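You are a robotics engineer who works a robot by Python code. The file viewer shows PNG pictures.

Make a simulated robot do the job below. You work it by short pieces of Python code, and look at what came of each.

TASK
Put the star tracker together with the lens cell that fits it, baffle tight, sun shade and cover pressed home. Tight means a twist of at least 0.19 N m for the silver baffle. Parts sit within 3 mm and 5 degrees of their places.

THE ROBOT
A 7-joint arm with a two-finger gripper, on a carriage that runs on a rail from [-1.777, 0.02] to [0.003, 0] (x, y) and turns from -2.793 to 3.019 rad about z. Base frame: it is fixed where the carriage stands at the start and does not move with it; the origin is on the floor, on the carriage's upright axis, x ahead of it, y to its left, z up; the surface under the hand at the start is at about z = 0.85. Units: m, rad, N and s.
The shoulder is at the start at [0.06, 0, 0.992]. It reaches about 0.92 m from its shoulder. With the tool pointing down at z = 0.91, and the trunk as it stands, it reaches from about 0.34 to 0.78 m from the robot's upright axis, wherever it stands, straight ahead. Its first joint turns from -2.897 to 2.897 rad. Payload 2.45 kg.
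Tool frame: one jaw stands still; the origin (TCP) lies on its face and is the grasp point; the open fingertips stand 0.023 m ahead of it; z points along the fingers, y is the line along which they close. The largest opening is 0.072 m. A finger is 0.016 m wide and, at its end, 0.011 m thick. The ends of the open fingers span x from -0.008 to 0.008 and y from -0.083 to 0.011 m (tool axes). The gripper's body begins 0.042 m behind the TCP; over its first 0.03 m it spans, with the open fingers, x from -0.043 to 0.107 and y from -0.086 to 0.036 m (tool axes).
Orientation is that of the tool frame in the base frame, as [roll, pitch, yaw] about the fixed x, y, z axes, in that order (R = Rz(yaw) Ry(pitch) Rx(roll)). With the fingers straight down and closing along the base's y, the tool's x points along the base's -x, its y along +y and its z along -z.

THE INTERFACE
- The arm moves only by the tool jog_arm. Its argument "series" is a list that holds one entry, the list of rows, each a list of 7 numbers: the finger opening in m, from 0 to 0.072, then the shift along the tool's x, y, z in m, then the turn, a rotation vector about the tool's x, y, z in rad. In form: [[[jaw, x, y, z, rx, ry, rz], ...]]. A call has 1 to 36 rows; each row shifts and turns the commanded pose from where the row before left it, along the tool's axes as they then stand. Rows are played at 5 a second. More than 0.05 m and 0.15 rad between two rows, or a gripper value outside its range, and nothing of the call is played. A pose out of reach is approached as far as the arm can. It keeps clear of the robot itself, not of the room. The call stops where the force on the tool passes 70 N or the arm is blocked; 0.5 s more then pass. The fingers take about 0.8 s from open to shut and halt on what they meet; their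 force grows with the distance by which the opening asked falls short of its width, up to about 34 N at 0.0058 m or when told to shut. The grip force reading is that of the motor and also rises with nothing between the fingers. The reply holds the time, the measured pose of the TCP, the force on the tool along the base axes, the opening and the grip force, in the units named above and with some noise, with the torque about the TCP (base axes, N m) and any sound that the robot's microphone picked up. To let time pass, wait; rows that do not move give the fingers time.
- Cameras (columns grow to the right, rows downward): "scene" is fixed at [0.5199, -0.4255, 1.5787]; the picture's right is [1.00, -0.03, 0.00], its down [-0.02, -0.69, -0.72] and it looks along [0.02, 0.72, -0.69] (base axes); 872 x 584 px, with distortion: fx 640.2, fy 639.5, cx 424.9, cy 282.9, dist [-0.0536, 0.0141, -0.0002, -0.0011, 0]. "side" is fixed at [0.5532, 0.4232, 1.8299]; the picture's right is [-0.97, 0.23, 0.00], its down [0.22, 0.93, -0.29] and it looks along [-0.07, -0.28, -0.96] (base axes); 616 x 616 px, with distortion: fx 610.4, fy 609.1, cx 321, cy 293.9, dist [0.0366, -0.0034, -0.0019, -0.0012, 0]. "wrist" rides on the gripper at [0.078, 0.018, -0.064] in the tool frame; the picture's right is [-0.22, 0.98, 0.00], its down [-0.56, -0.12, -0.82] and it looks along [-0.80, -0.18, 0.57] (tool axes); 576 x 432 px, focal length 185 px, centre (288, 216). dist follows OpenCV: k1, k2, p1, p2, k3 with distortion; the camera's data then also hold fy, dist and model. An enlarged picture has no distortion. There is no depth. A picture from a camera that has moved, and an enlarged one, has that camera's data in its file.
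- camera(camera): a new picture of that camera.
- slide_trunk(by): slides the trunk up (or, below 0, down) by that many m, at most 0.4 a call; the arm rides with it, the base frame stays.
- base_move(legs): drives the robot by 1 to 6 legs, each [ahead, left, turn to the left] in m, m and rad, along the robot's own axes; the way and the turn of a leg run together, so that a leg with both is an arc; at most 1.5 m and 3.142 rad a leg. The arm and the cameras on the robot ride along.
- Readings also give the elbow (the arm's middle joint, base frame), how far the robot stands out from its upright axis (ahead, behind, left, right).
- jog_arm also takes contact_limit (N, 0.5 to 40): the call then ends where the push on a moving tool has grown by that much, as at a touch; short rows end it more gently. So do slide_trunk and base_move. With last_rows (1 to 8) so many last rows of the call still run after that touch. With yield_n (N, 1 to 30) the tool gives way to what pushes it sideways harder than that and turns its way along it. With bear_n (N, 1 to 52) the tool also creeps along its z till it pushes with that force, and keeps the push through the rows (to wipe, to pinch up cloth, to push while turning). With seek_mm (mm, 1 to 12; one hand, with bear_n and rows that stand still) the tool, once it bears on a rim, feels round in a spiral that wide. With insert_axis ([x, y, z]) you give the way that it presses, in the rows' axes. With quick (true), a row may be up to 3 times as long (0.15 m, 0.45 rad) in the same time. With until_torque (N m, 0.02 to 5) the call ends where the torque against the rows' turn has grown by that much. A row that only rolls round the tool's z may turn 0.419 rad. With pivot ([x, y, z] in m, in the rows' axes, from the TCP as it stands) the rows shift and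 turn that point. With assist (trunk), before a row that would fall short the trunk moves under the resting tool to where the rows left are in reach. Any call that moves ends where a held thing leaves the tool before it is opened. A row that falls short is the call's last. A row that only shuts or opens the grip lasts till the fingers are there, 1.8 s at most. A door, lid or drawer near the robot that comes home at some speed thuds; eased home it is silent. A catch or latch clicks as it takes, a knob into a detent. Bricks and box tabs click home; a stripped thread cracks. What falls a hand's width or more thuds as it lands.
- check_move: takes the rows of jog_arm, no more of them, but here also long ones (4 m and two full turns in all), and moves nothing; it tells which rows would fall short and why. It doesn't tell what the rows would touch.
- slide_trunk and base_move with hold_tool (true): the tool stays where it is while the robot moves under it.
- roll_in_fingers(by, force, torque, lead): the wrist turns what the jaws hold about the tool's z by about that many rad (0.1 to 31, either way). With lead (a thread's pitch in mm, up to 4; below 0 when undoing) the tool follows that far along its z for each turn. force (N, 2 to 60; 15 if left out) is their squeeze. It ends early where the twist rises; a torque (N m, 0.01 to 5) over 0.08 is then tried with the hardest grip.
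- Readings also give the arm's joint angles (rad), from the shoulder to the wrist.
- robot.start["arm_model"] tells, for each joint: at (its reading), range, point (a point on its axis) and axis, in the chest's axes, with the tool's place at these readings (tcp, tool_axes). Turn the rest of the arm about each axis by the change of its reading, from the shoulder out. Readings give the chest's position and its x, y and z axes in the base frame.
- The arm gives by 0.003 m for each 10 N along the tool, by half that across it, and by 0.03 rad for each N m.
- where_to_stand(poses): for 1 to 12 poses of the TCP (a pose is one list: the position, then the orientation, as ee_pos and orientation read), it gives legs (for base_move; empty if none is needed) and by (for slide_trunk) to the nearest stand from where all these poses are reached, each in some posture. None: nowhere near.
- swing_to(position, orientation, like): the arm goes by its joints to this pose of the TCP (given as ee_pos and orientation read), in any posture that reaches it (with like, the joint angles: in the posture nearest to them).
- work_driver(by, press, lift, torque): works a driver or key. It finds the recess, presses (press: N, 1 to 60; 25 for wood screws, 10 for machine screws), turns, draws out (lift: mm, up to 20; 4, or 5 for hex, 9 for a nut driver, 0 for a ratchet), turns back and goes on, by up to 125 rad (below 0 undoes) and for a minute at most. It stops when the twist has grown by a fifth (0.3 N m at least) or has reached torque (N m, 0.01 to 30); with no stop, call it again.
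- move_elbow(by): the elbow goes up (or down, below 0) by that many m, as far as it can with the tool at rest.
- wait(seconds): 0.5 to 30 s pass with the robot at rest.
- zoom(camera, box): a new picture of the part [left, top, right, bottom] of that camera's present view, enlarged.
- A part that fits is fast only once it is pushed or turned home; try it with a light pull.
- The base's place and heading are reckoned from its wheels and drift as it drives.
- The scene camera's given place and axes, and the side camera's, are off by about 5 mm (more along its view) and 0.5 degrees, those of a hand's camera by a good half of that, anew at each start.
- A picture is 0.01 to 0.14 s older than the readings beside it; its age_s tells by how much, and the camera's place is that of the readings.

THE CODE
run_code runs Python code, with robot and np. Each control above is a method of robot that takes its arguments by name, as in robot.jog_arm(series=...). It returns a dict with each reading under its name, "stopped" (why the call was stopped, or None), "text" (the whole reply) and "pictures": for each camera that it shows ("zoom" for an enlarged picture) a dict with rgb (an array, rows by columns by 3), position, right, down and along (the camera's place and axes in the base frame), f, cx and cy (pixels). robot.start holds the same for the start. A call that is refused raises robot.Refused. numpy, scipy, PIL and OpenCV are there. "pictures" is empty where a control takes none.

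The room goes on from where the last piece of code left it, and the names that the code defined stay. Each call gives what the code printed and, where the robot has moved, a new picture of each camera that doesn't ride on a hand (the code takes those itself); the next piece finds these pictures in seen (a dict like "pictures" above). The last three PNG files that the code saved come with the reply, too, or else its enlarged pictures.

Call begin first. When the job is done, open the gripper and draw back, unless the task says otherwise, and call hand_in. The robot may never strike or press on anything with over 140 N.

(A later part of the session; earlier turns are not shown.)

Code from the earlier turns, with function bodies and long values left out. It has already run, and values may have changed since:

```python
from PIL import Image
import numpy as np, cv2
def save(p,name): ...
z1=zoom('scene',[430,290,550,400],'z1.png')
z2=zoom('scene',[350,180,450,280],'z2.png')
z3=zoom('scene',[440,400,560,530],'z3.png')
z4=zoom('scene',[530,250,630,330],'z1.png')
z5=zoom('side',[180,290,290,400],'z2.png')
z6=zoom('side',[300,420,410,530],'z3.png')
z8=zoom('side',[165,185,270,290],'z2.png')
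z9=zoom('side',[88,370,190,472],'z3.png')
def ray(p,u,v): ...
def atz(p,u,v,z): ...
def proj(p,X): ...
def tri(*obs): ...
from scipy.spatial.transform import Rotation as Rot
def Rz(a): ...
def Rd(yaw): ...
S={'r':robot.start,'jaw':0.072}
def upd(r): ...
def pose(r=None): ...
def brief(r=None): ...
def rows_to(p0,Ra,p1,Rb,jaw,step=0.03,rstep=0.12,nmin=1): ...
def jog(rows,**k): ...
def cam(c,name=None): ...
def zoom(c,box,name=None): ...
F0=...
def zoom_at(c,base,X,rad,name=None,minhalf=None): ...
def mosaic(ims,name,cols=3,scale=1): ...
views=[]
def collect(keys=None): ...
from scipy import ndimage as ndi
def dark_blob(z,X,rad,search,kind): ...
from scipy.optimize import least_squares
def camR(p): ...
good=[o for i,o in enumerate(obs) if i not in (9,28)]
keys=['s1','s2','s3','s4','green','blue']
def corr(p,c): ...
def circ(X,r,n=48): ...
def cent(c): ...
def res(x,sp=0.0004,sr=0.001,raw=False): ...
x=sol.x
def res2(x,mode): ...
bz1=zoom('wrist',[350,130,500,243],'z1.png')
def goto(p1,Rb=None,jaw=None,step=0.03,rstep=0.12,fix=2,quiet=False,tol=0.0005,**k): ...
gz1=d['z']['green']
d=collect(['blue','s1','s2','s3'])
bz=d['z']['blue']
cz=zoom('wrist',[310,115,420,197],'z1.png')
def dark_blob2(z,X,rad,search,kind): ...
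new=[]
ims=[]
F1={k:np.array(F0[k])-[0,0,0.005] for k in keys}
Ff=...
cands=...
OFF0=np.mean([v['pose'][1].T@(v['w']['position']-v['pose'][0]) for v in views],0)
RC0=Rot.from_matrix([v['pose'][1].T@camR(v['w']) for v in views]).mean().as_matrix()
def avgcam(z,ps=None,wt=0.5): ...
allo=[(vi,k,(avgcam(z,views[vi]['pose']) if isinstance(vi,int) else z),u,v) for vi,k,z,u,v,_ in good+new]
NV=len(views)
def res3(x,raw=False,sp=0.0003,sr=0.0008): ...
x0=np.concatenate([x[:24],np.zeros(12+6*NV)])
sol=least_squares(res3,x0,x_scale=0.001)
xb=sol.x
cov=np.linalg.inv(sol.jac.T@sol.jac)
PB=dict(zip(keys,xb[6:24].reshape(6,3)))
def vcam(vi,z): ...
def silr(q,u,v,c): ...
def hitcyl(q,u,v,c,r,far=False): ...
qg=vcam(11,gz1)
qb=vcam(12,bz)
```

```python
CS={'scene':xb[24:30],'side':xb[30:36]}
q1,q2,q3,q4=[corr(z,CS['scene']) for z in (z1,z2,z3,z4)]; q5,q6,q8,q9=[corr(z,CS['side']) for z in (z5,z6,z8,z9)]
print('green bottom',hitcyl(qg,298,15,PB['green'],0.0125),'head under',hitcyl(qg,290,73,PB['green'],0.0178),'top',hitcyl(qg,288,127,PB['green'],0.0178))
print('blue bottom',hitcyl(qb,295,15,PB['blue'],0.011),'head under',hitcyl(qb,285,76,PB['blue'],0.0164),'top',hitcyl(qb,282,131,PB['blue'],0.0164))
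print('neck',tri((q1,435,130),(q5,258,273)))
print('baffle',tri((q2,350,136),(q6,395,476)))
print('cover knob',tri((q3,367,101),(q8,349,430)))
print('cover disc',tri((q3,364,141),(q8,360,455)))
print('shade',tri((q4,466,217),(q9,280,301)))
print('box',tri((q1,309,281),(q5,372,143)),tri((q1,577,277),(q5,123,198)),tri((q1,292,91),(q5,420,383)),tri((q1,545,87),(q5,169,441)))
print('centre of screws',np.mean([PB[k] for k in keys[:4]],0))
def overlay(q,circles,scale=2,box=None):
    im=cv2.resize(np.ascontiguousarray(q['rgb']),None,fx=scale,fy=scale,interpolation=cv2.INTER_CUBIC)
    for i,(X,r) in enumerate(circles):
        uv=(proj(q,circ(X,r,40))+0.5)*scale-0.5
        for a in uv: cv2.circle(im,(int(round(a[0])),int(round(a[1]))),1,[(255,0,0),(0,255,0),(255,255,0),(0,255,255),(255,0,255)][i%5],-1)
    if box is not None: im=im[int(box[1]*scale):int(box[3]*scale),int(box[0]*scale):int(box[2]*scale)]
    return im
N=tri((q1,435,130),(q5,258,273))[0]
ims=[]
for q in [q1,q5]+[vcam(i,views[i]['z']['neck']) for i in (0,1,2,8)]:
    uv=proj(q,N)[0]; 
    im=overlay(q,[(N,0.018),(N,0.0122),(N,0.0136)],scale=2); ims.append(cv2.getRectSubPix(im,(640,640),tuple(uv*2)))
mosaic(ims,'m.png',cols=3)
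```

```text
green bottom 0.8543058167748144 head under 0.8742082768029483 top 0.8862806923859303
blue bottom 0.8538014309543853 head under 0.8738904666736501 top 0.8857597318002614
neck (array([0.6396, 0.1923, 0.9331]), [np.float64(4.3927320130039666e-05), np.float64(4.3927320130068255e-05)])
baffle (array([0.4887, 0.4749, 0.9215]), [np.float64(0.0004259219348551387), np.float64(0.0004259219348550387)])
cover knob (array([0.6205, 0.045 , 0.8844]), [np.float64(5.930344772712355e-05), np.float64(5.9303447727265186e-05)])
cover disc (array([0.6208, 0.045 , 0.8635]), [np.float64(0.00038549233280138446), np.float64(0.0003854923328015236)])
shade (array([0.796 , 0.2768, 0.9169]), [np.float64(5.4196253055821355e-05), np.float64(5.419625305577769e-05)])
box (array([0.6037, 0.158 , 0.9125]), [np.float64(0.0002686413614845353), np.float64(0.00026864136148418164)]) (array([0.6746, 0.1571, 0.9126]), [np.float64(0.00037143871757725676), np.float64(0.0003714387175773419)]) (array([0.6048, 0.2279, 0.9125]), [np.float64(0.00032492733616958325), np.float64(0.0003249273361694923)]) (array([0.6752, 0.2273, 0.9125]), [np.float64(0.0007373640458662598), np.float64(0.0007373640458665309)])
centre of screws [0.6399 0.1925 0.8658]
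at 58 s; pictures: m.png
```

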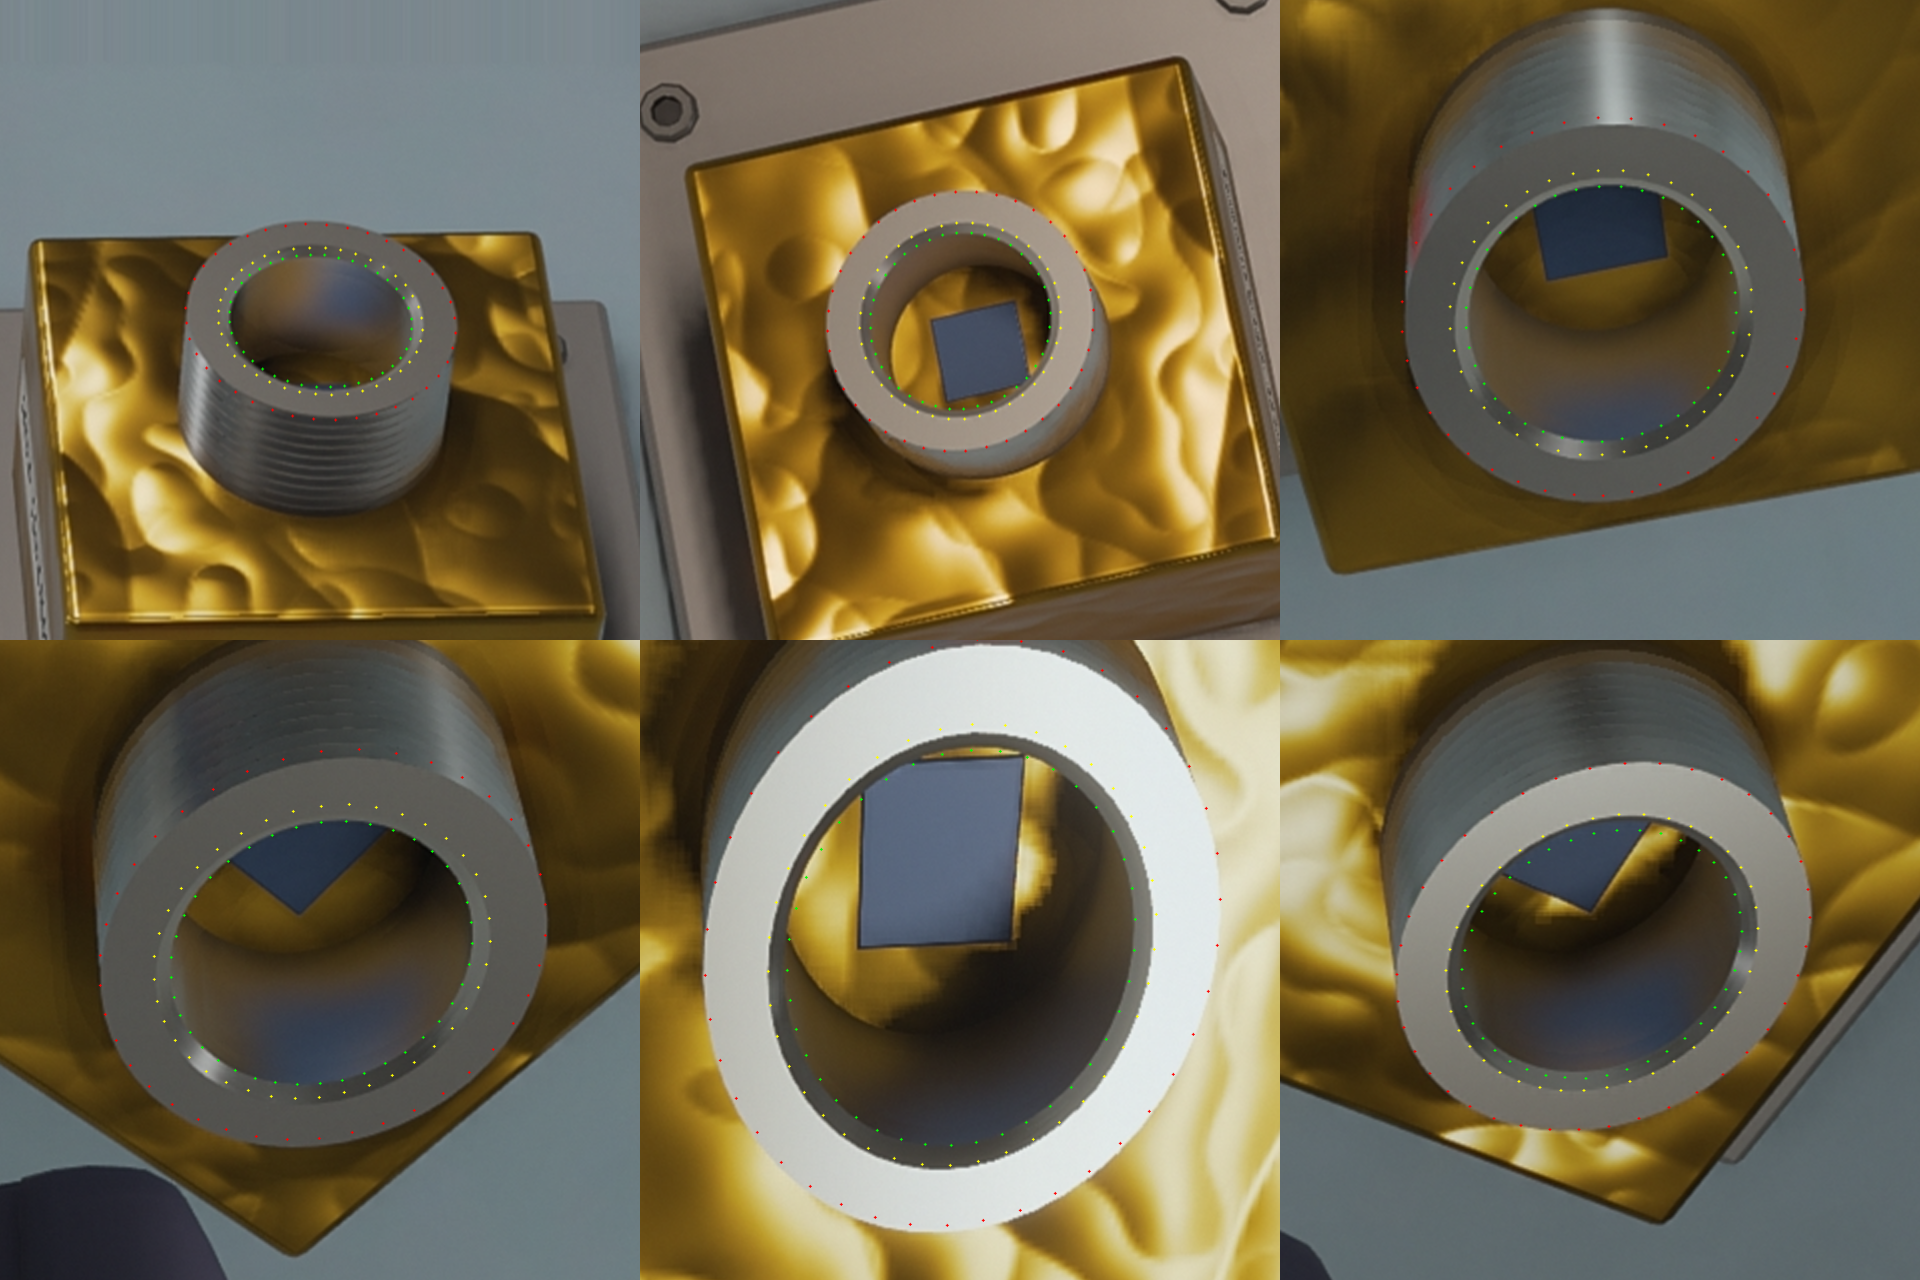

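```python
DZ=-0.0034
MOUNT=xb[:6].copy(); MOUNT[:3]+=RC0.T@np.array([0,0,-DZ])
def shiftz(q):
    q=dict(q); q['position']=q['position']+[0,0,DZ]; return q
def C(z):
    c=z.get('cam','wrist')
    if c=='wrist': return corr(avgcam(z),MOUNT)
    return shiftz(corr(z,CS[c]))
for z in (z1,z2,z3,z4): z['cam']='scene'
for z in (z5,z6,z8,z9): z['cam']='side'
q1,q2,q3,q4,q5,q6,q8,q9=[C(z) for z in (z1,z2,z3,z4,z5,z6,z8,z9)]
_cam=cam
def cam(c,name=None):
    p=_cam(c,name); p['cam']=c; return p
NECK=np.array([0.6399,0.1925,0.930]); BLUE=PB['blue']+[0,0,DZ]; GREEN=PB['green']+[0,0,DZ]
BAF=tri((q2,350,136),(q6,395,476))[0]; SH=tri((q4,466,217),(q9,280,301))[0]; COV=tri((q3,367,101),(q8,349,430))[0]
print(BAF,SH,COV)
print('baffle sil scene',[np.round(silr(q2,u,v,BAF),4) for u,v in [(257,140),(261,192),(279,255),(282,318),(443,140),(442,190),(432,250),(433,310)]])
qq=C(bz1)
print('baffle sil wrist',[np.round(silr(qq,u,v,BAF),4) for u,v in [(92,155),(124,243),(131,312),(155,378),(287,65),(333,140),(418,207),(470,280)]])
print('shade sil scene',[np.round(silr(q4,u,v,SH),4) for u,v in [(325,198),(291,355),(305,410),(607,240),(560,418),(524,455)]])
def up(X,z): return np.array([X[0],X[1],z])
ims=[overlay(q4,[(SH,0.030),(SH,0.028),(up(SH,0.85),0.024),(up(SH,0.862),0.030)],2,[250,80,650,520]),
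     overlay(q9,[(SH,0.030),(SH,0.028),(up(SH,0.85),0.024),(up(SH,0.862),0.030)],2,[110,100,510,540]),
     overlay(q6,[(BAF,0.029),(BAF,0.026),(BAF,0.0245)],3,[260,330,530,616]),
     overlay(C(cz),[(up(COV,0.86),0.03),(COV,0.009)],1.5)]
mosaic(ims,'m.png',cols=2)
```

```text
[0.4887 0.4749 0.9181] [0.796  0.2768 0.9135] [0.6205 0.045  0.881 ]
baffle sil scene [array([0.0272, 0.9184]), array([0.027 , 0.8991]), array([0.0228, 0.8746]), array([0.0231, 0.8499]), array([0.0281, 0.916 ]), array([0.0275, 0.8973]), array([0.024 , 0.8744]), array([0.0238, 0.8507])]
baffle sil wrist [array([0.0232, 0.8476]), array([0.0236, 0.88  ]), array([0.0274, 0.9004]), array([0.0273, 0.9186]), array([0.0232, 0.8508]), array([0.0224, 0.8769]), array([0.0274, 0.9014]), array([0.0273, 0.9195])]
shade sil scene [array([0.0293, 0.9108]), array([0.0293, 0.8634]), array([0.0237, 0.8476]), array([0.0291, 0.9172]), array([0.0295, 0.864 ]), array([0.0243, 0.8501])]
at 58 s; pictures: m.png
```

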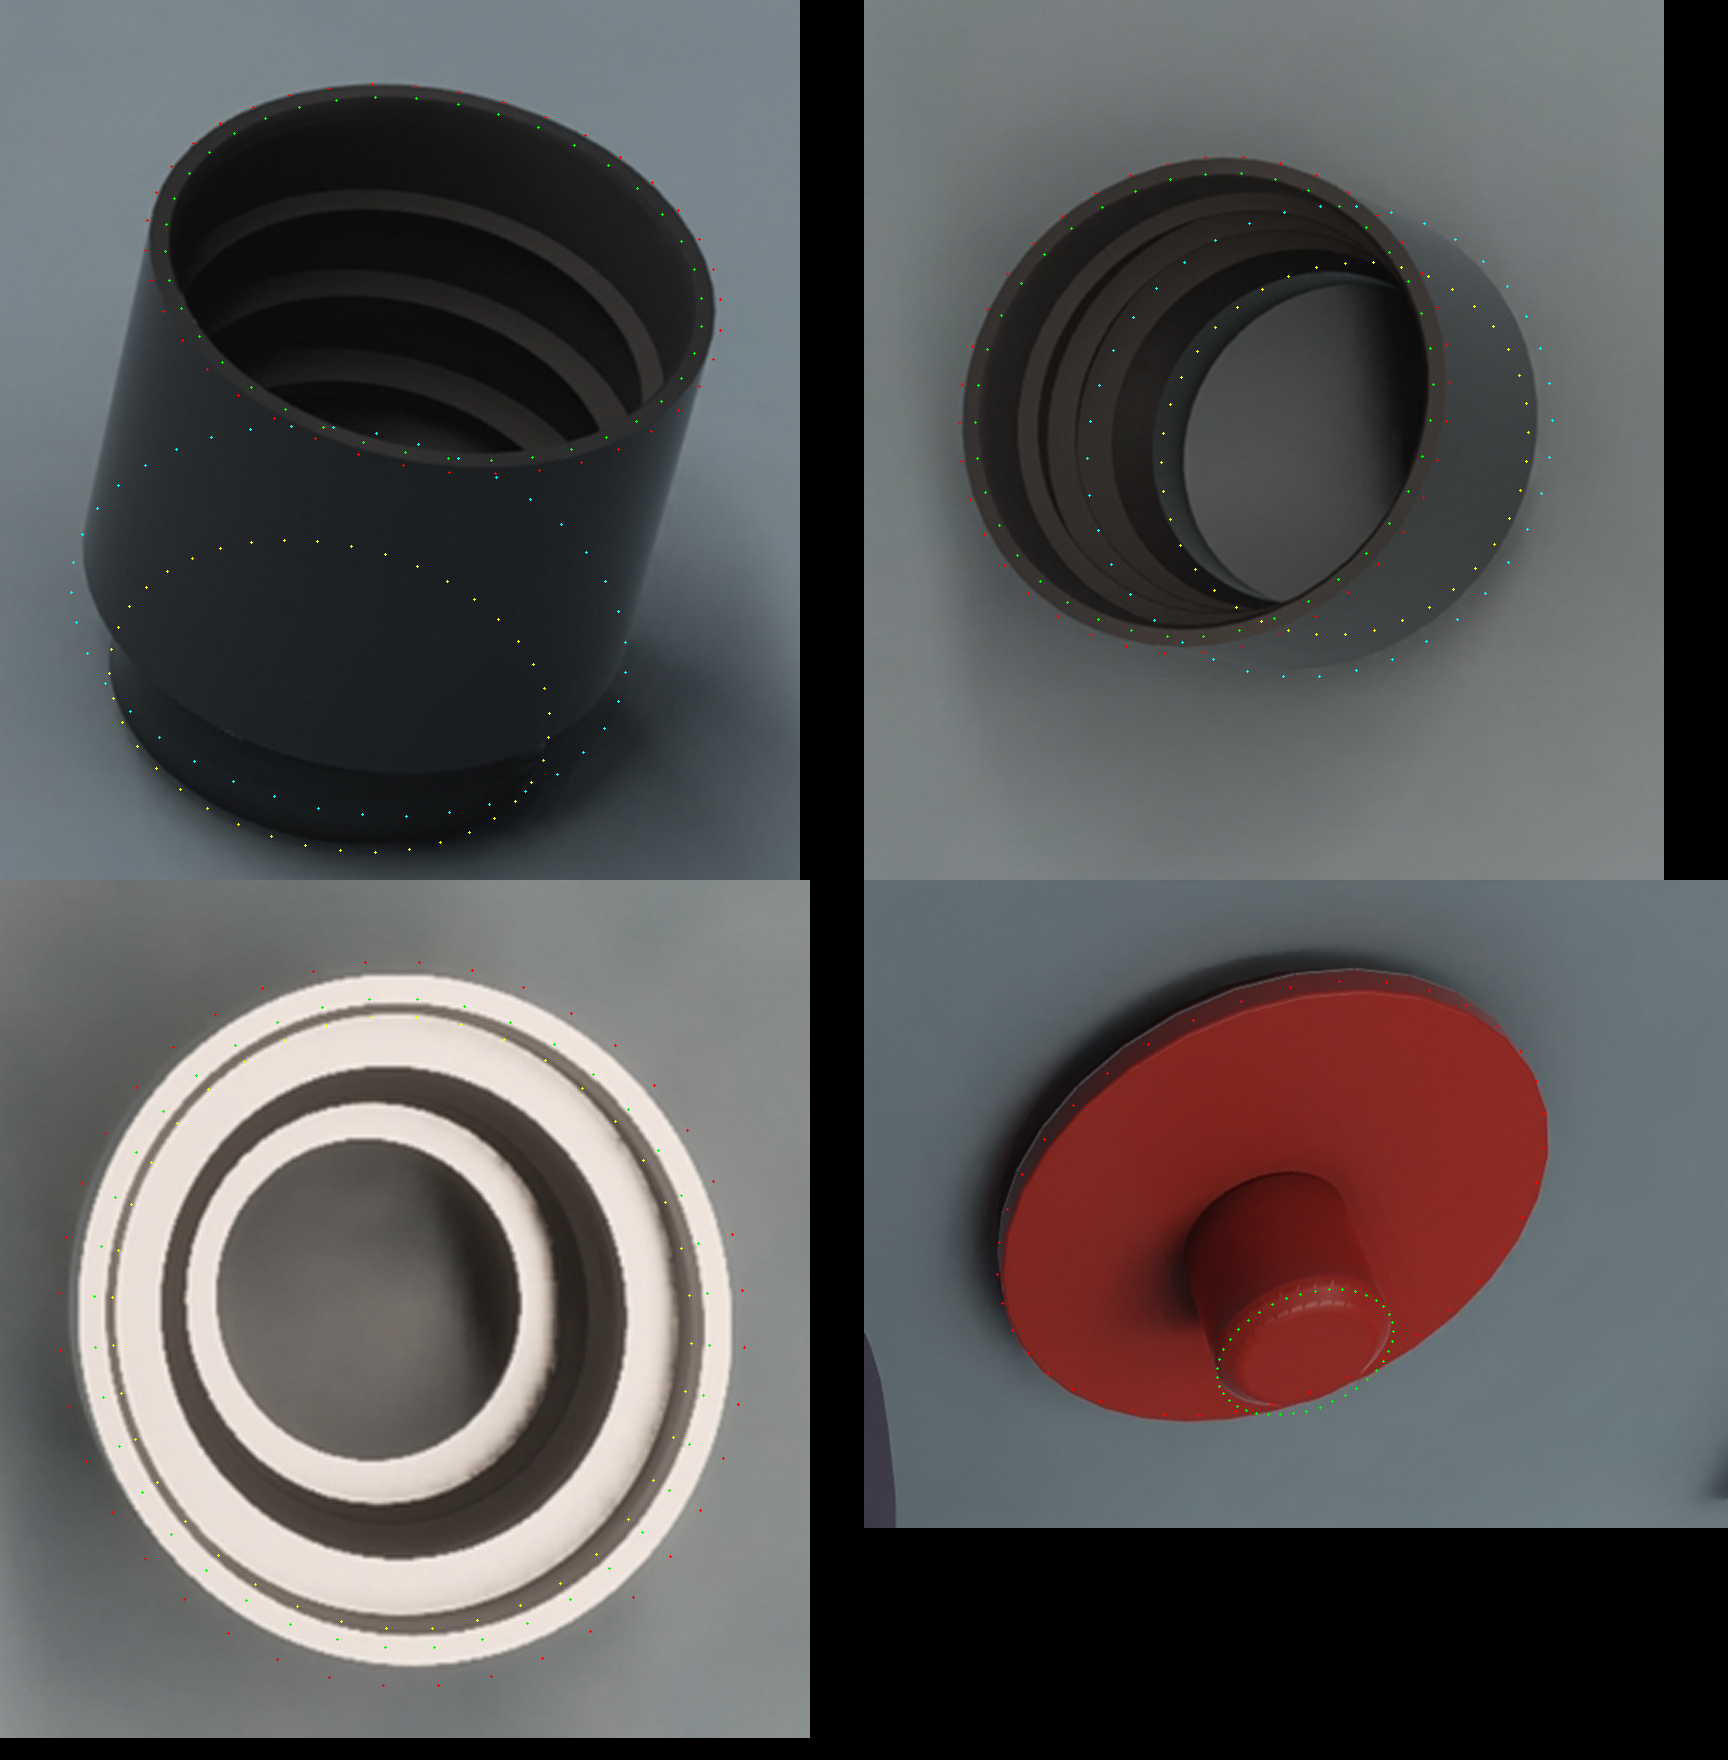

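```python
goto([0.6397,-0.0585+0.0164+0.004,0.935],Rd(0),jaw=0.05)
w=cam('wrist','w.png'); z=zoom_at('wrist',w,BLUE,0.035); q=C(z)
p,R=pose()
im=overlay(q,[(BLUE,0.0164),(BLUE,0.0115)],2)
for P in [(0.008,0,0.023),(-0.008,0,0.023),(0.008,0.011,0.023),(0.008,0,0),(-0.008,0,0),(0.008,-0.05,0.023),(-0.008,-0.05,0.023)]:
    a=proj(q,p+R@np.array(P))[0]*2; cv2.circle(im,(int(a[0]),int(a[1])),3,(255,255,0),-1)
Image.fromarray(im).save('z1.png')
b=dark_blob2(q,BLUE,0.0115,0.006,'lens'); print(b, cent(proj(q,circ(BLUE,0.0115))))
```

```text
t 60.8 p [ 0.6407 -0.0374  0.9342] rpy [-0.03  0.11 -0.21] F [-0.6, 0.0, -0.3] T [-0.01, -0.01, 0.02] w 0.0499 g 0.0 stop None
(np.float64(0.9134615384615384), np.float64(291.8728323699422), np.float64(208.31583172768143), np.float64(0.9285118921883433)) [283.779  205.4069]
at 61 s; pictures: scene, side, w.png, z1.png
```

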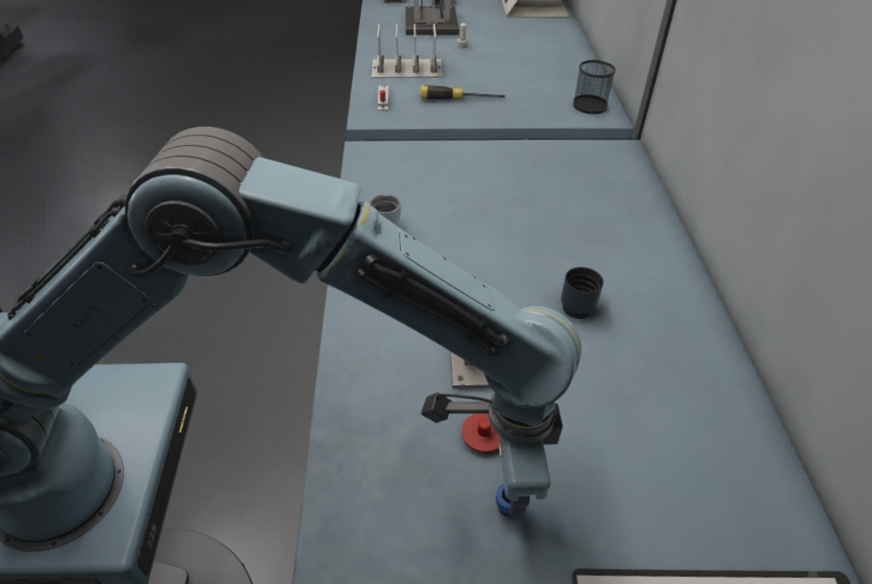

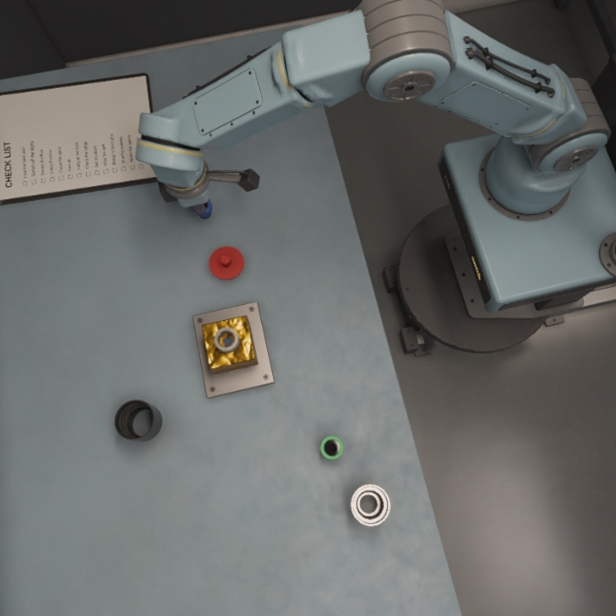

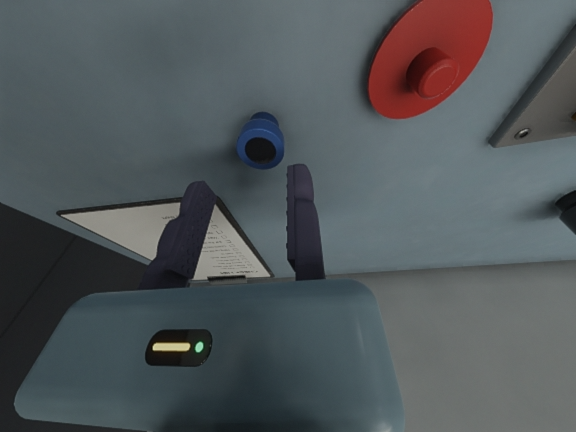

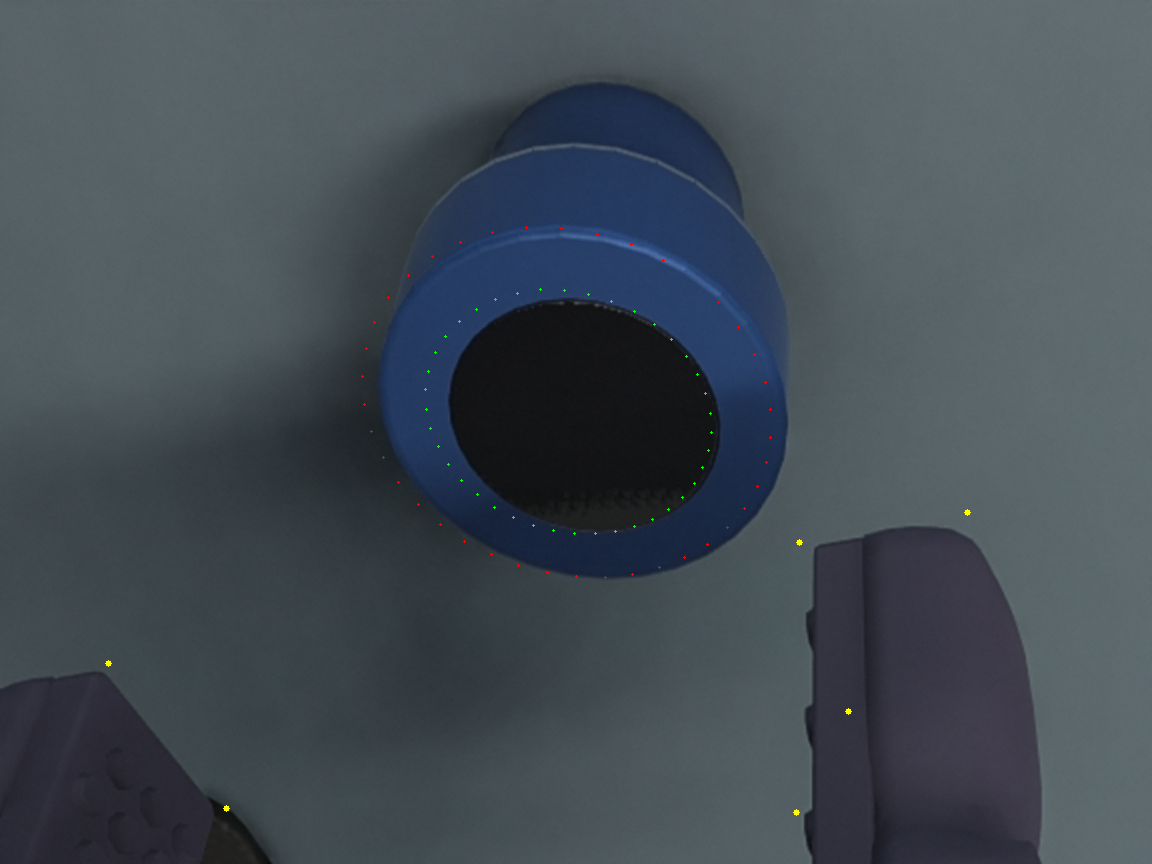

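```python
def CT(z):
    q=dict(z); q['position']=OFF0.copy(); q['right'],q['down'],q['along']=RC0.T
    return corr(q,MOUNT)
def edges(q,X,r,search=8,n=90,arc=None,pol=0,chan=None,sig=1.0):
    """edge points near the projected circle; pol +1: brighter outside"""
    im=q['rgb'].astype(np.float32)
    if chan is not None: im=chan(im)[...,None]
    im=cv2.GaussianBlur(im,(0,0),sig); im=im.reshape(im.shape[0],im.shape[1],-1)
    c=proj(q,circ(X,r,n)); t=np.roll(c,-1,0)-np.roll(c,1,0); nn=np.stack([t[:,1],-t[:,0]],1); nn/=np.linalg.norm(nn,axis=1)[:,None]
    if ((c-c.mean(0))*nn).sum()<0: nn=-nn
    s=np.arange(-search,search+0.01,0.25); pts=[]
    for i in range(n):
        ang=360*i/n
        if arc is not None and not any(((ang-a)%360)<=((b-a)%360 or 360) for a,b in arc): continue
        P=c[i]+s[:,None]*nn[i]
        if P.min()<1 or P[:,0].max()>im.shape[1]-2 or P[:,1].max()>im.shape[0]-2: continue
        v=np.stack([ndi.map_coordinates(im[...,k],[P[:,1],P[:,0]],order=1) for k in range(im.shape[2])],1)
        g=(v[4:]-v[:-4]); g=np.linalg.norm(g,axis=1) if pol==0 else pol*g.mean(1)
        j=np.argmax(g)
        if j in(0,len(g)-1) or g[j]<1.0: continue
        pts.append(P[j+2])
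    return np.array(pts)
def cres(q,pts,X,r):
    c=proj(q,circ(X,r,240)); from scipy.spatial import cKDTree
    _,i=cKDTree(c).query(pts); t=c[(i+1)%240]-c[i-1]; nn=np.stack([t[:,1],-t[:,0]],1); nn/=np.linalg.norm(nn,axis=1)[:,None]
    return ((pts-c[i])*nn).sum(1)
def fitc(q,X,r,free='xy',searches=(14,6,3),**k):
    X=np.array(X,float); p=np.array([*X,r]); idx=['xyzr'.index(c) for c in free]
    for s in searches:
        pts=edges(q,p[:3],p[3],s,**k)
        def f(v):
            pp=p.copy(); pp[idx]=v; return cres(q,pts,pp[:3],pp[3])
        so=least_squares(f,p[idx],loss='cauchy',f_scale=0.7,x_scale=0.001,diff_step=None); p[idx]=so.x
    return p,np.median(np.abs(so.fun)),len(pts)
def totool(X,ps=None):
    p,R=ps or pose(); return R.T@(np.array(X)-p)
def toworld(X,ps=None):
    p,R=ps or pose(); return p+R@np.array(X)
qt=CT(z); Xt=totool(BLUE); print(Xt)
f=fitc(qt,Xt,0.0110,'xyr',pol=1,chan=lambda im:im[...,2]); print(f)
im=overlay(qt,[(f[0][:3],0.0164),(f[0][:3],f[0][3]),(f[0][:3]+[0,0,0.012],0.0164)],2)
for P in [(0.008,0,0.023),(-0.008,0,0.023),(0.008,0.011,0.023),(0.008,0,0),(-0.008,0,0),(0.008,-0.05,0.023),(-0.008,-0.05,0.023)]:
    a=proj(qt,np.array(P))[0]*2; cv2.circle(im,(int(a[0]),int(a[1])),3,(255,255,0),-1)
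Image.fromarray(im).save('z1.png')
print(fitc(shiftz(qb),BLUE,0.011,'xyr',pol=1,chan=lambda im:im[...,2]), fitc(q3,BLUE,0.011,'xyr',pol=1,chan=lambda im:im[...,2]))
```

```text
[ 0.0008 -0.0211  0.0518]
(array([-0.0003, -0.0203,  0.0518,  0.011 ]), np.float64(0.2369800308963324), 90)
(array([ 0.6397, -0.0585,  0.8824,  0.011 ]), np.float64(0.2165284759178403), 90) (array([ 0.6398, -0.0585,  0.8824,  0.0109]), np.float64(0.24271918068237908), 90)
at 61 s; pictures: z1.png
```

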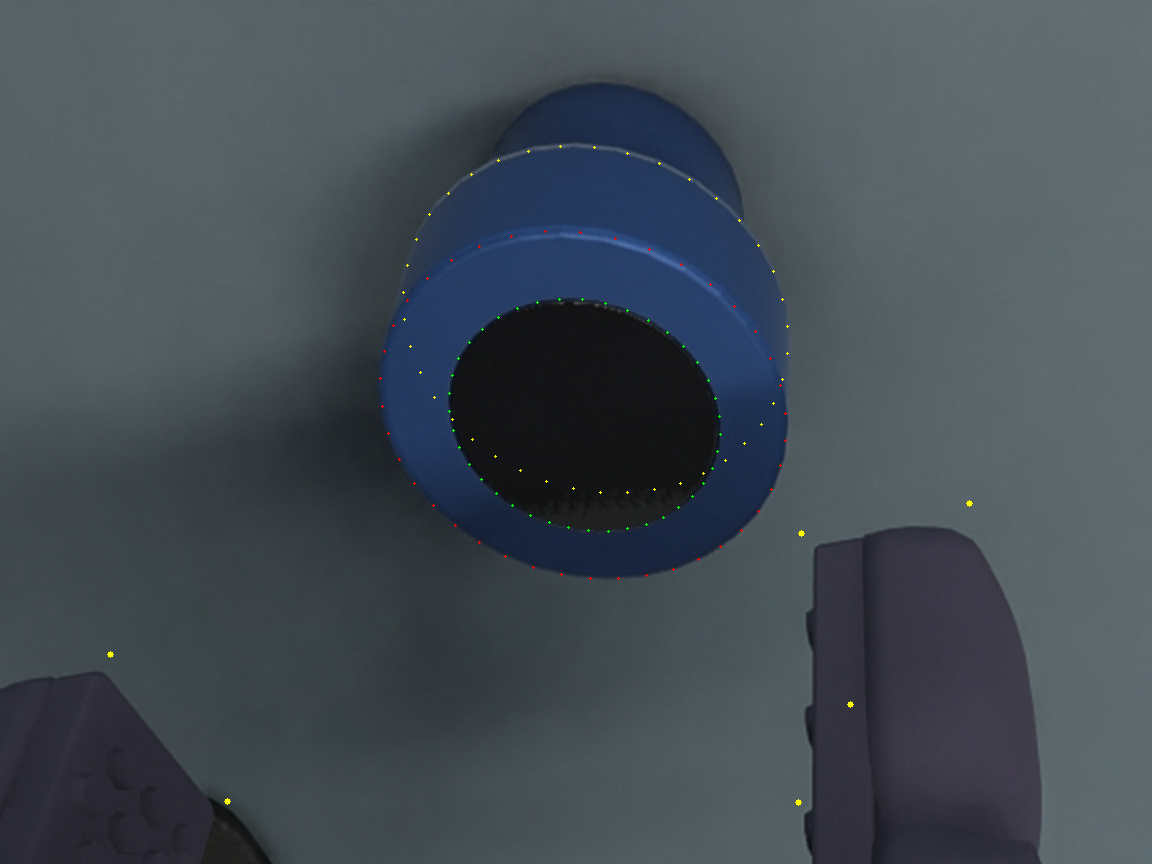

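```python
def tmove(d,rv=(0,0,0),step=0.01,hold=3,jaw=None,quiet=False,**k):
    if jaw is not None: S['jaw']=jaw
    d=np.array(d,float); rv=np.array(rv,float); n=int(max(1,np.ceil(np.linalg.norm(d)/step),np.ceil(np.linalg.norm(rv)/0.1)))
    r=jog([[S['jaw'],*(d/n).tolist(),*(rv/n).tolist()]]*n+[[S['jaw'],0,0,0,0,0,0]]*hold,**k)
    if not quiet: brief(r)
    return r
def zoom_t(Xt,rad,name=None):
    base={'f':184.6,'cx':288.,'cy':216.,'rgb':np.zeros((432,576,3))}; base=CT(base)
    return zoom_at('wrist',base,np.array(Xt),rad,name)
bluech=lambda im:im[...,2]
tmove([-0.0003,-0.001,0.0385],contact_limit=4)
z=zoom_t([0,-0.019,0.013],0.03); qt=CT(z); f=fitc(qt,[0,-0.0193,0.0133],0.011,'xyz',pol=1,chan=bluech); print(f, totool(BLUE))
Image.fromarray(overlay(qt,[(f[0][:3],0.0164),(f[0][:3],f[0][3]),(f[0][:3]+[0,0,0.012],0.0164)],2)).save('z1.png')
```

```text
t 63.1 p [ 0.6389 -0.0389  0.8948] rpy [-0.03  0.11 -0.21] F [-0.4, -0.4, 0.1] T [0.01, 0.01, 0.0] w 0.0499 g 0.1 stop None
(array([-0.0002, -0.02  ,  0.0125,  0.011 ]), np.float64(0.24015563046725003), 90) [-0.0009 -0.0196  0.0124]
at 63 s; pictures: scene, side, z1.png
```

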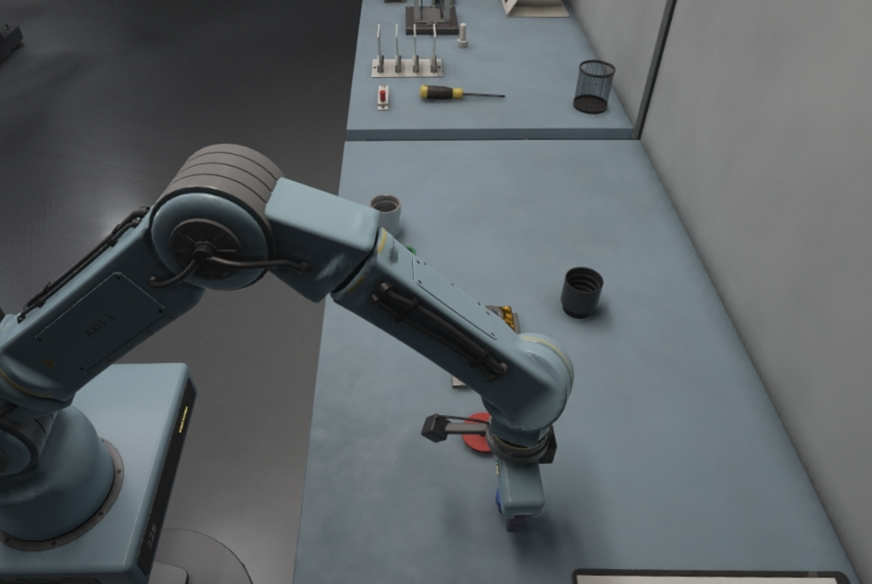

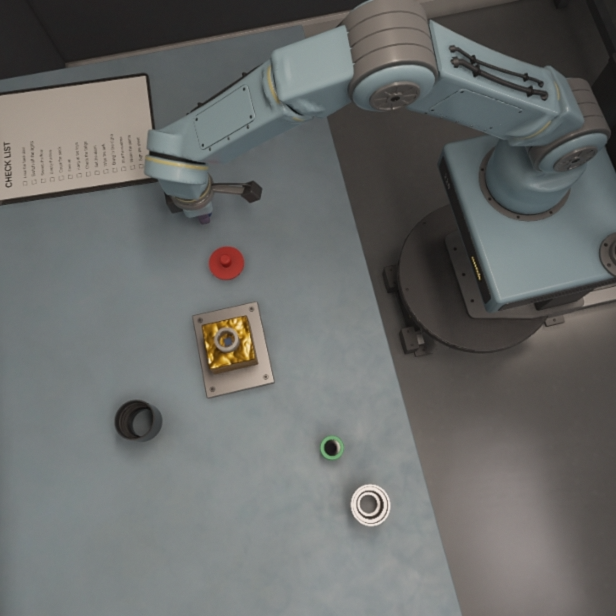

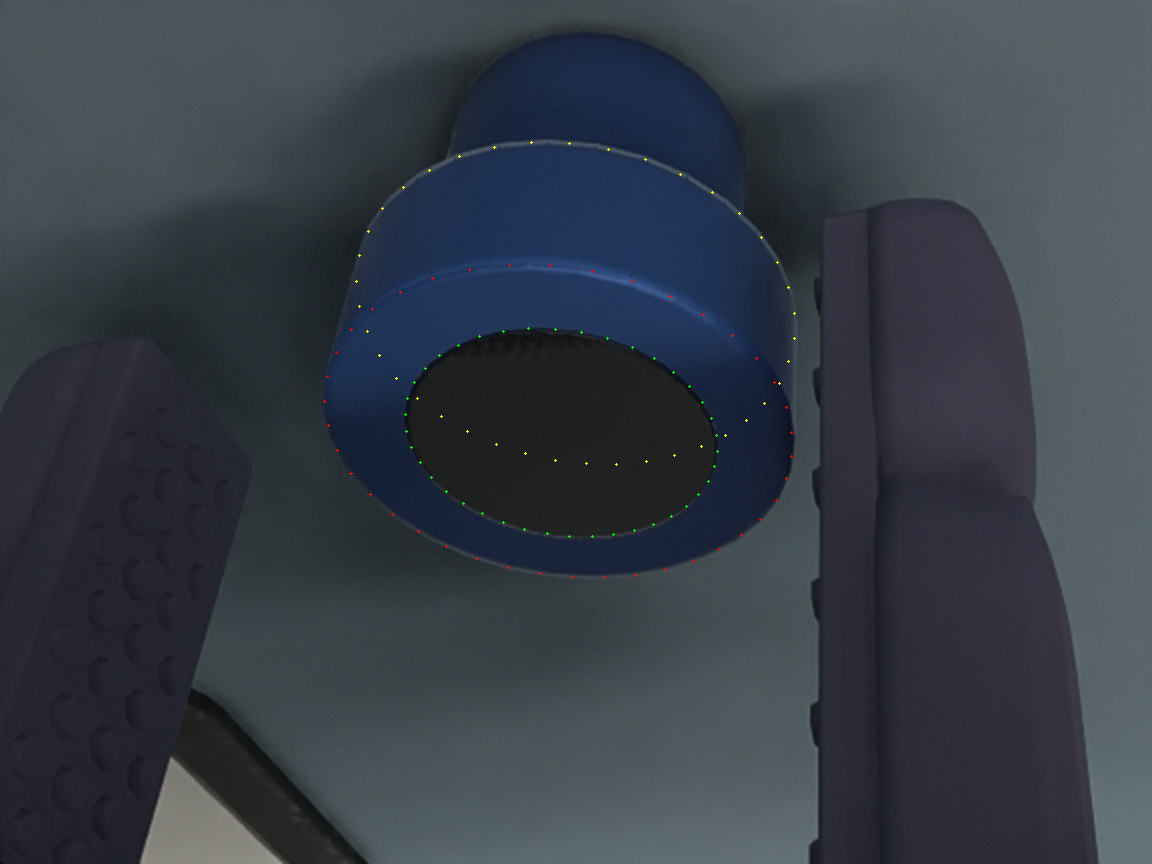

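```python
tmove([-0.0002,-0.0031,-0.0003])
z=zoom_t([0,-0.017,0.013],0.03); qt=CT(z); f=fitc(qt,[0,-0.017,0.013],0.011,'xyz',pol=1,chan=bluech); print(f)
def close(seq,hold=3):
    S['jaw']=seq[-1]
    r=jog([[j,0,0,0,0,0,0] for j in seq]+[[seq[-1],0,0,0,0,0,0]]*hold); brief(r); return r
close([0.044,0.040,0.036,0.032,0.028])
z=zoom_t([0,-0.017,0.013],0.03); qt=CT(z); f=fitc(qt,f[0][:3],0.011,'xyz',pol=1,chan=bluech,arc=[(130,50)]); print(f)
tmove([0,0,-0.02],step=0.005)
z=zoom_t([0,-0.017,0.013],0.03); qt=CT(z); f=fitc(qt,f[0][:3],0.011,'xyz',pol=1,chan=bluech,arc=[(130,50)]); print(f)
Image.fromarray(overlay(qt,[(f[0][:3],0.0164),(f[0][:3],f[0][3]),(f[0][:3]+[0,0,0.012],0.0164),(f[0][:3]+[0,0,0.032],0.011)],2)).save('z1.png')
```

```text
t 64.0 p [ 0.6403 -0.0419  0.8947] rpy [-0.03  0.11 -0.21] F [0.8, 0.3, -0.1] T [0.0, 0.03, -0.01] w 0.0499 g 0.0 stop None
(array([-0.0003, -0.0167,  0.0126,  0.011 ]), np.float64(0.2460327624706739), 90)
t 66.2 p [ 0.6403 -0.0419  0.8947] rpy [-0.03  0.11 -0.21] F [0.5, -0.1, 0.8] T [-0.01, -0.02, -0.03] w 0.0314 g 20.5 stop None
(array([-0.0004, -0.0162,  0.0127,  0.011 ]), np.float64(0.18384170545769457), 70)
t 67.7 p [ 0.6421 -0.0419  0.9161] rpy [-0.03  0.11 -0.21] F [-0.3, -1.1, -0.3] T [-0.03, -0.02, -0.01] w 0.0314 g 20.0 stop None
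(array([-0.0004, -0.0162,  0.0127,  0.011 ]), np.float64(0.2285435466760807), 70)
at 68 s; pictures: scene, side, z1.png
```

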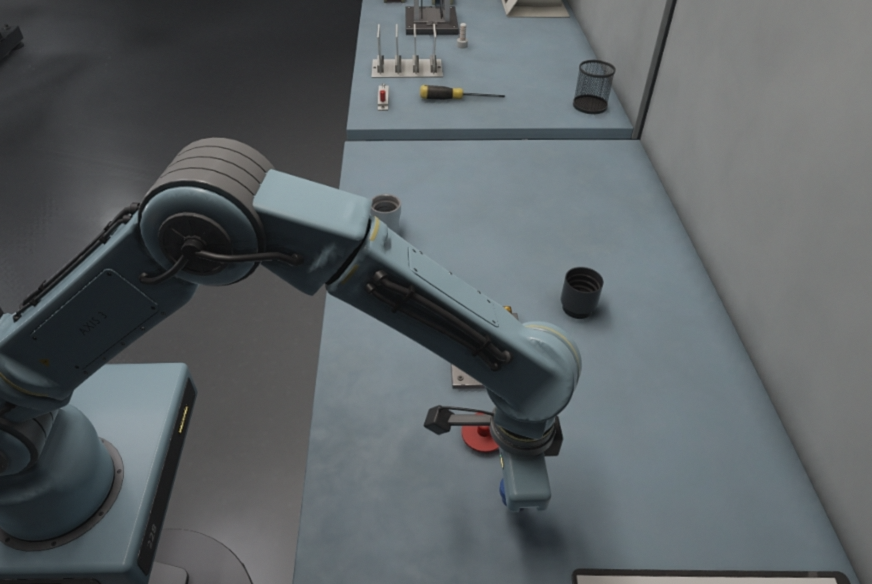

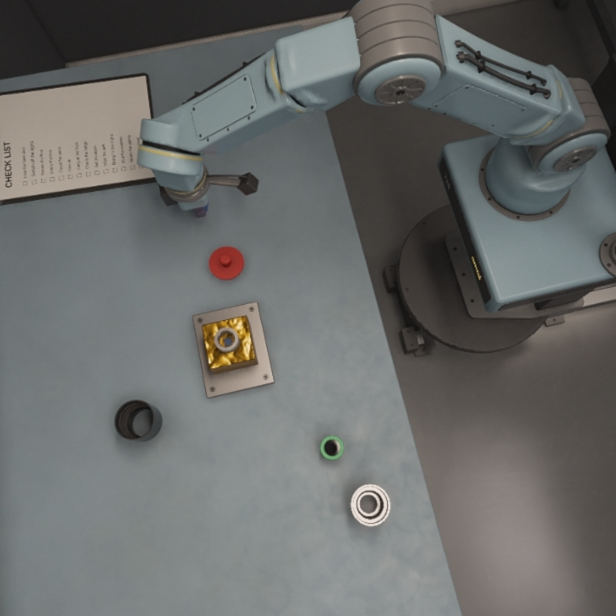

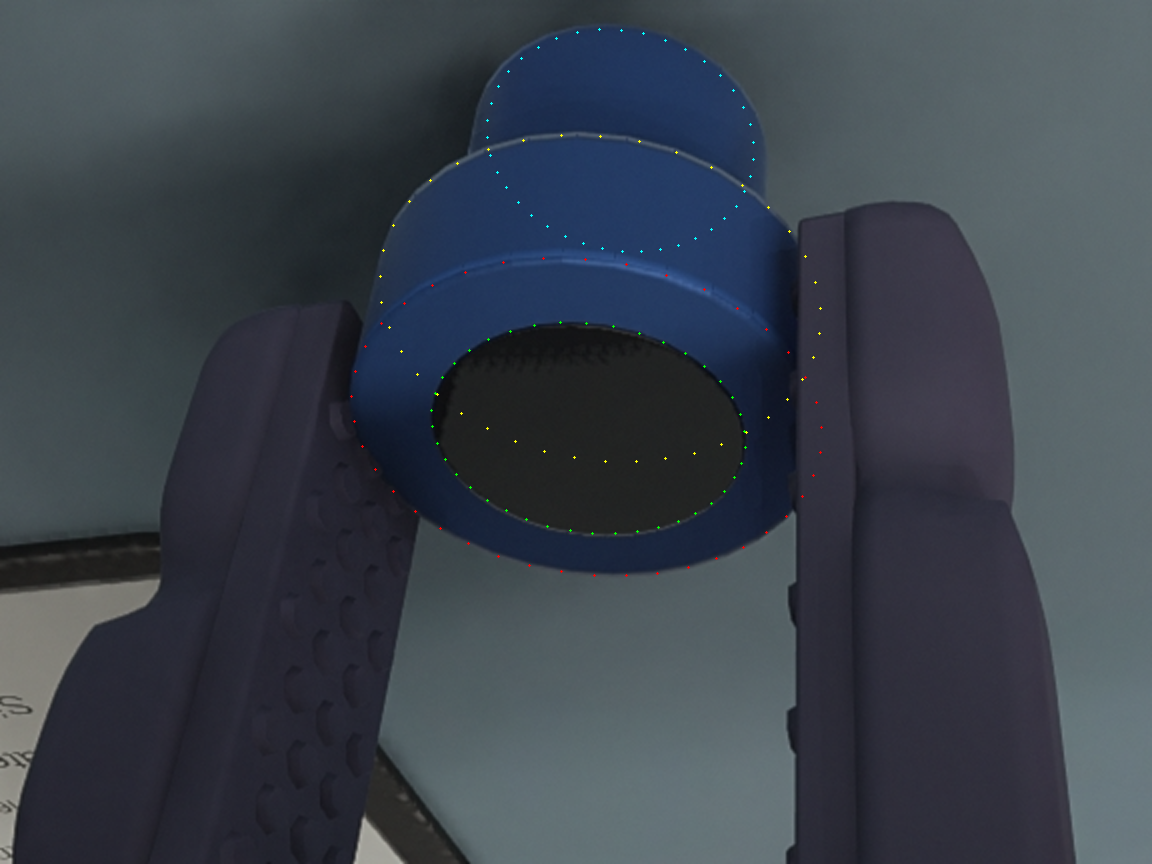

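```python
CELL=f[0][:3].copy()
goto([0.642,-0.042,1.0],Rd(0),fix=0)
goto([0.6395,0.1925+0.0162,1.0],Rd(0),fix=0)
goto([0.6395,0.1925+0.0162,0.990],Rd(0),fix=0)
SCR={k:PB[k]+[0,0,DZ] for k in keys[:4]}
def locate(show=False):
    """tool pose in the calibrated frame from the plate screws"""
    p,R=pose(); ob=[]
    for k,X in SCR.items():
        z=zoom_t(totool(X),0.01)
        if z is None: continue
        q=CT(z); b=dark_blob2(q,totool(X),0.0023,0.004,'screw')
        if b and b[0]>0.75: ob.append((k,q,b[1],b[2]))
    def f(v):
        pp=p+v[:3]; RR=Rot.from_rotvec(v[3:]).as_matrix()@R
        return np.concatenate([(proj(q,RR.T@(SCR[k]-pp))[0]-[u,w])/0.5 for k,q,u,w in ob]+[v[:3]/0.0008,v[3:]/0.002])
    s=least_squares(f,np.zeros(6),x_scale=0.001); v=s.x
    print('locate',[o[0] for o in ob],'d mm',v[:3]*1000,'mrad',v[3:]*1000,'rms',np.sqrt((s.fun[:-6]**2).mean())*0.5 if ob else None)
    return p+v[:3],Rot.from_rotvec(v[3:]).as_matrix()@R
ps=locate(); Nt=totool(NECK,ps); print(Nt,totool(NECK))
z=zoom_t(Nt-[0,0,0.012],0.035); qt=CT(z)
fn=fitc(qt,Nt,0.018,'xy',arc=[(270,90)],searches=(8,4)); print(fn)
Image.fromarray(overlay(qt,[(Nt,0.018),(Nt,0.0136),(CELL+[0,0,0.012],0.0164),(CELL+[0,0,0.031],0.0119)],2)).save('z1.png')
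w=cam('wrist','w.png')
```

```text
t 69.0 p [ 0.6402 -0.0386  1.0046] rpy [-0.09 -0.11  0.32] F [-0.2, -0.1, -0.5] T [-0.02, 0.0, 0.03] w 0.0314 g 20.1 stop None
clock: 70.1
ee_pos: [0.6401, 0.0094, 1.0012]
orientation: [-3.139, 0.002, -3.136]
contact_force: [-0.3, 1.5, -0.7]
torque: [-0.02, 0.01, 0.0]
gripper_width: 0.0277
grasp_force: 0.0
joint angles: [-0.11, 0.646, -0.157, 1.396, -0.258, 1.304, -0.435]
elbow: [0.3355, 0.0235, 1.2933]
joints allow a turn about the tool's z of: [5.061, -2.967]
trunk travel left (down, up): [-0.476, 0.114]
robot x, y, heading: [0.0019, 0.0013, 0.002]
stands out: [0.699, 1.989, 0.231, 0.219]
chest position: [0.0007, 0.0011, 0.9921]
chest axes: [[1.0, 0.0002, -0.0001], [-0.0002, 1.0, -0.0011], [0.0001, 0.0011, 1.0]]
heard: thud
stopped in row 4: the held thing left the tool; the commanded pose is now the measured one
t 72.3 p [0.6408 0.205  0.9903] rpy [-0.21 -0.06 -0.21] F [-0.7, 0.0, -0.3] T [0.0, -0.02, -0.03] w 0.0277 g 0.1 stop None
locate ['s1', 's3', 's4'] d mm [ 0.4003  1.0345 -0.7092] mrad [ 1.3103 -0.6607 -0.7891] rms 0.05198039040955037
[ 0.0013 -0.0134  0.0596] [ 0.0009 -0.0123  0.0603]
(array([ 0.0011, -0.0137,  0.0596,  0.018 ]), np.float64(0.23157343646777442), 43)
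at 72 s; pictures: scene, side, z1.png, w.png
```

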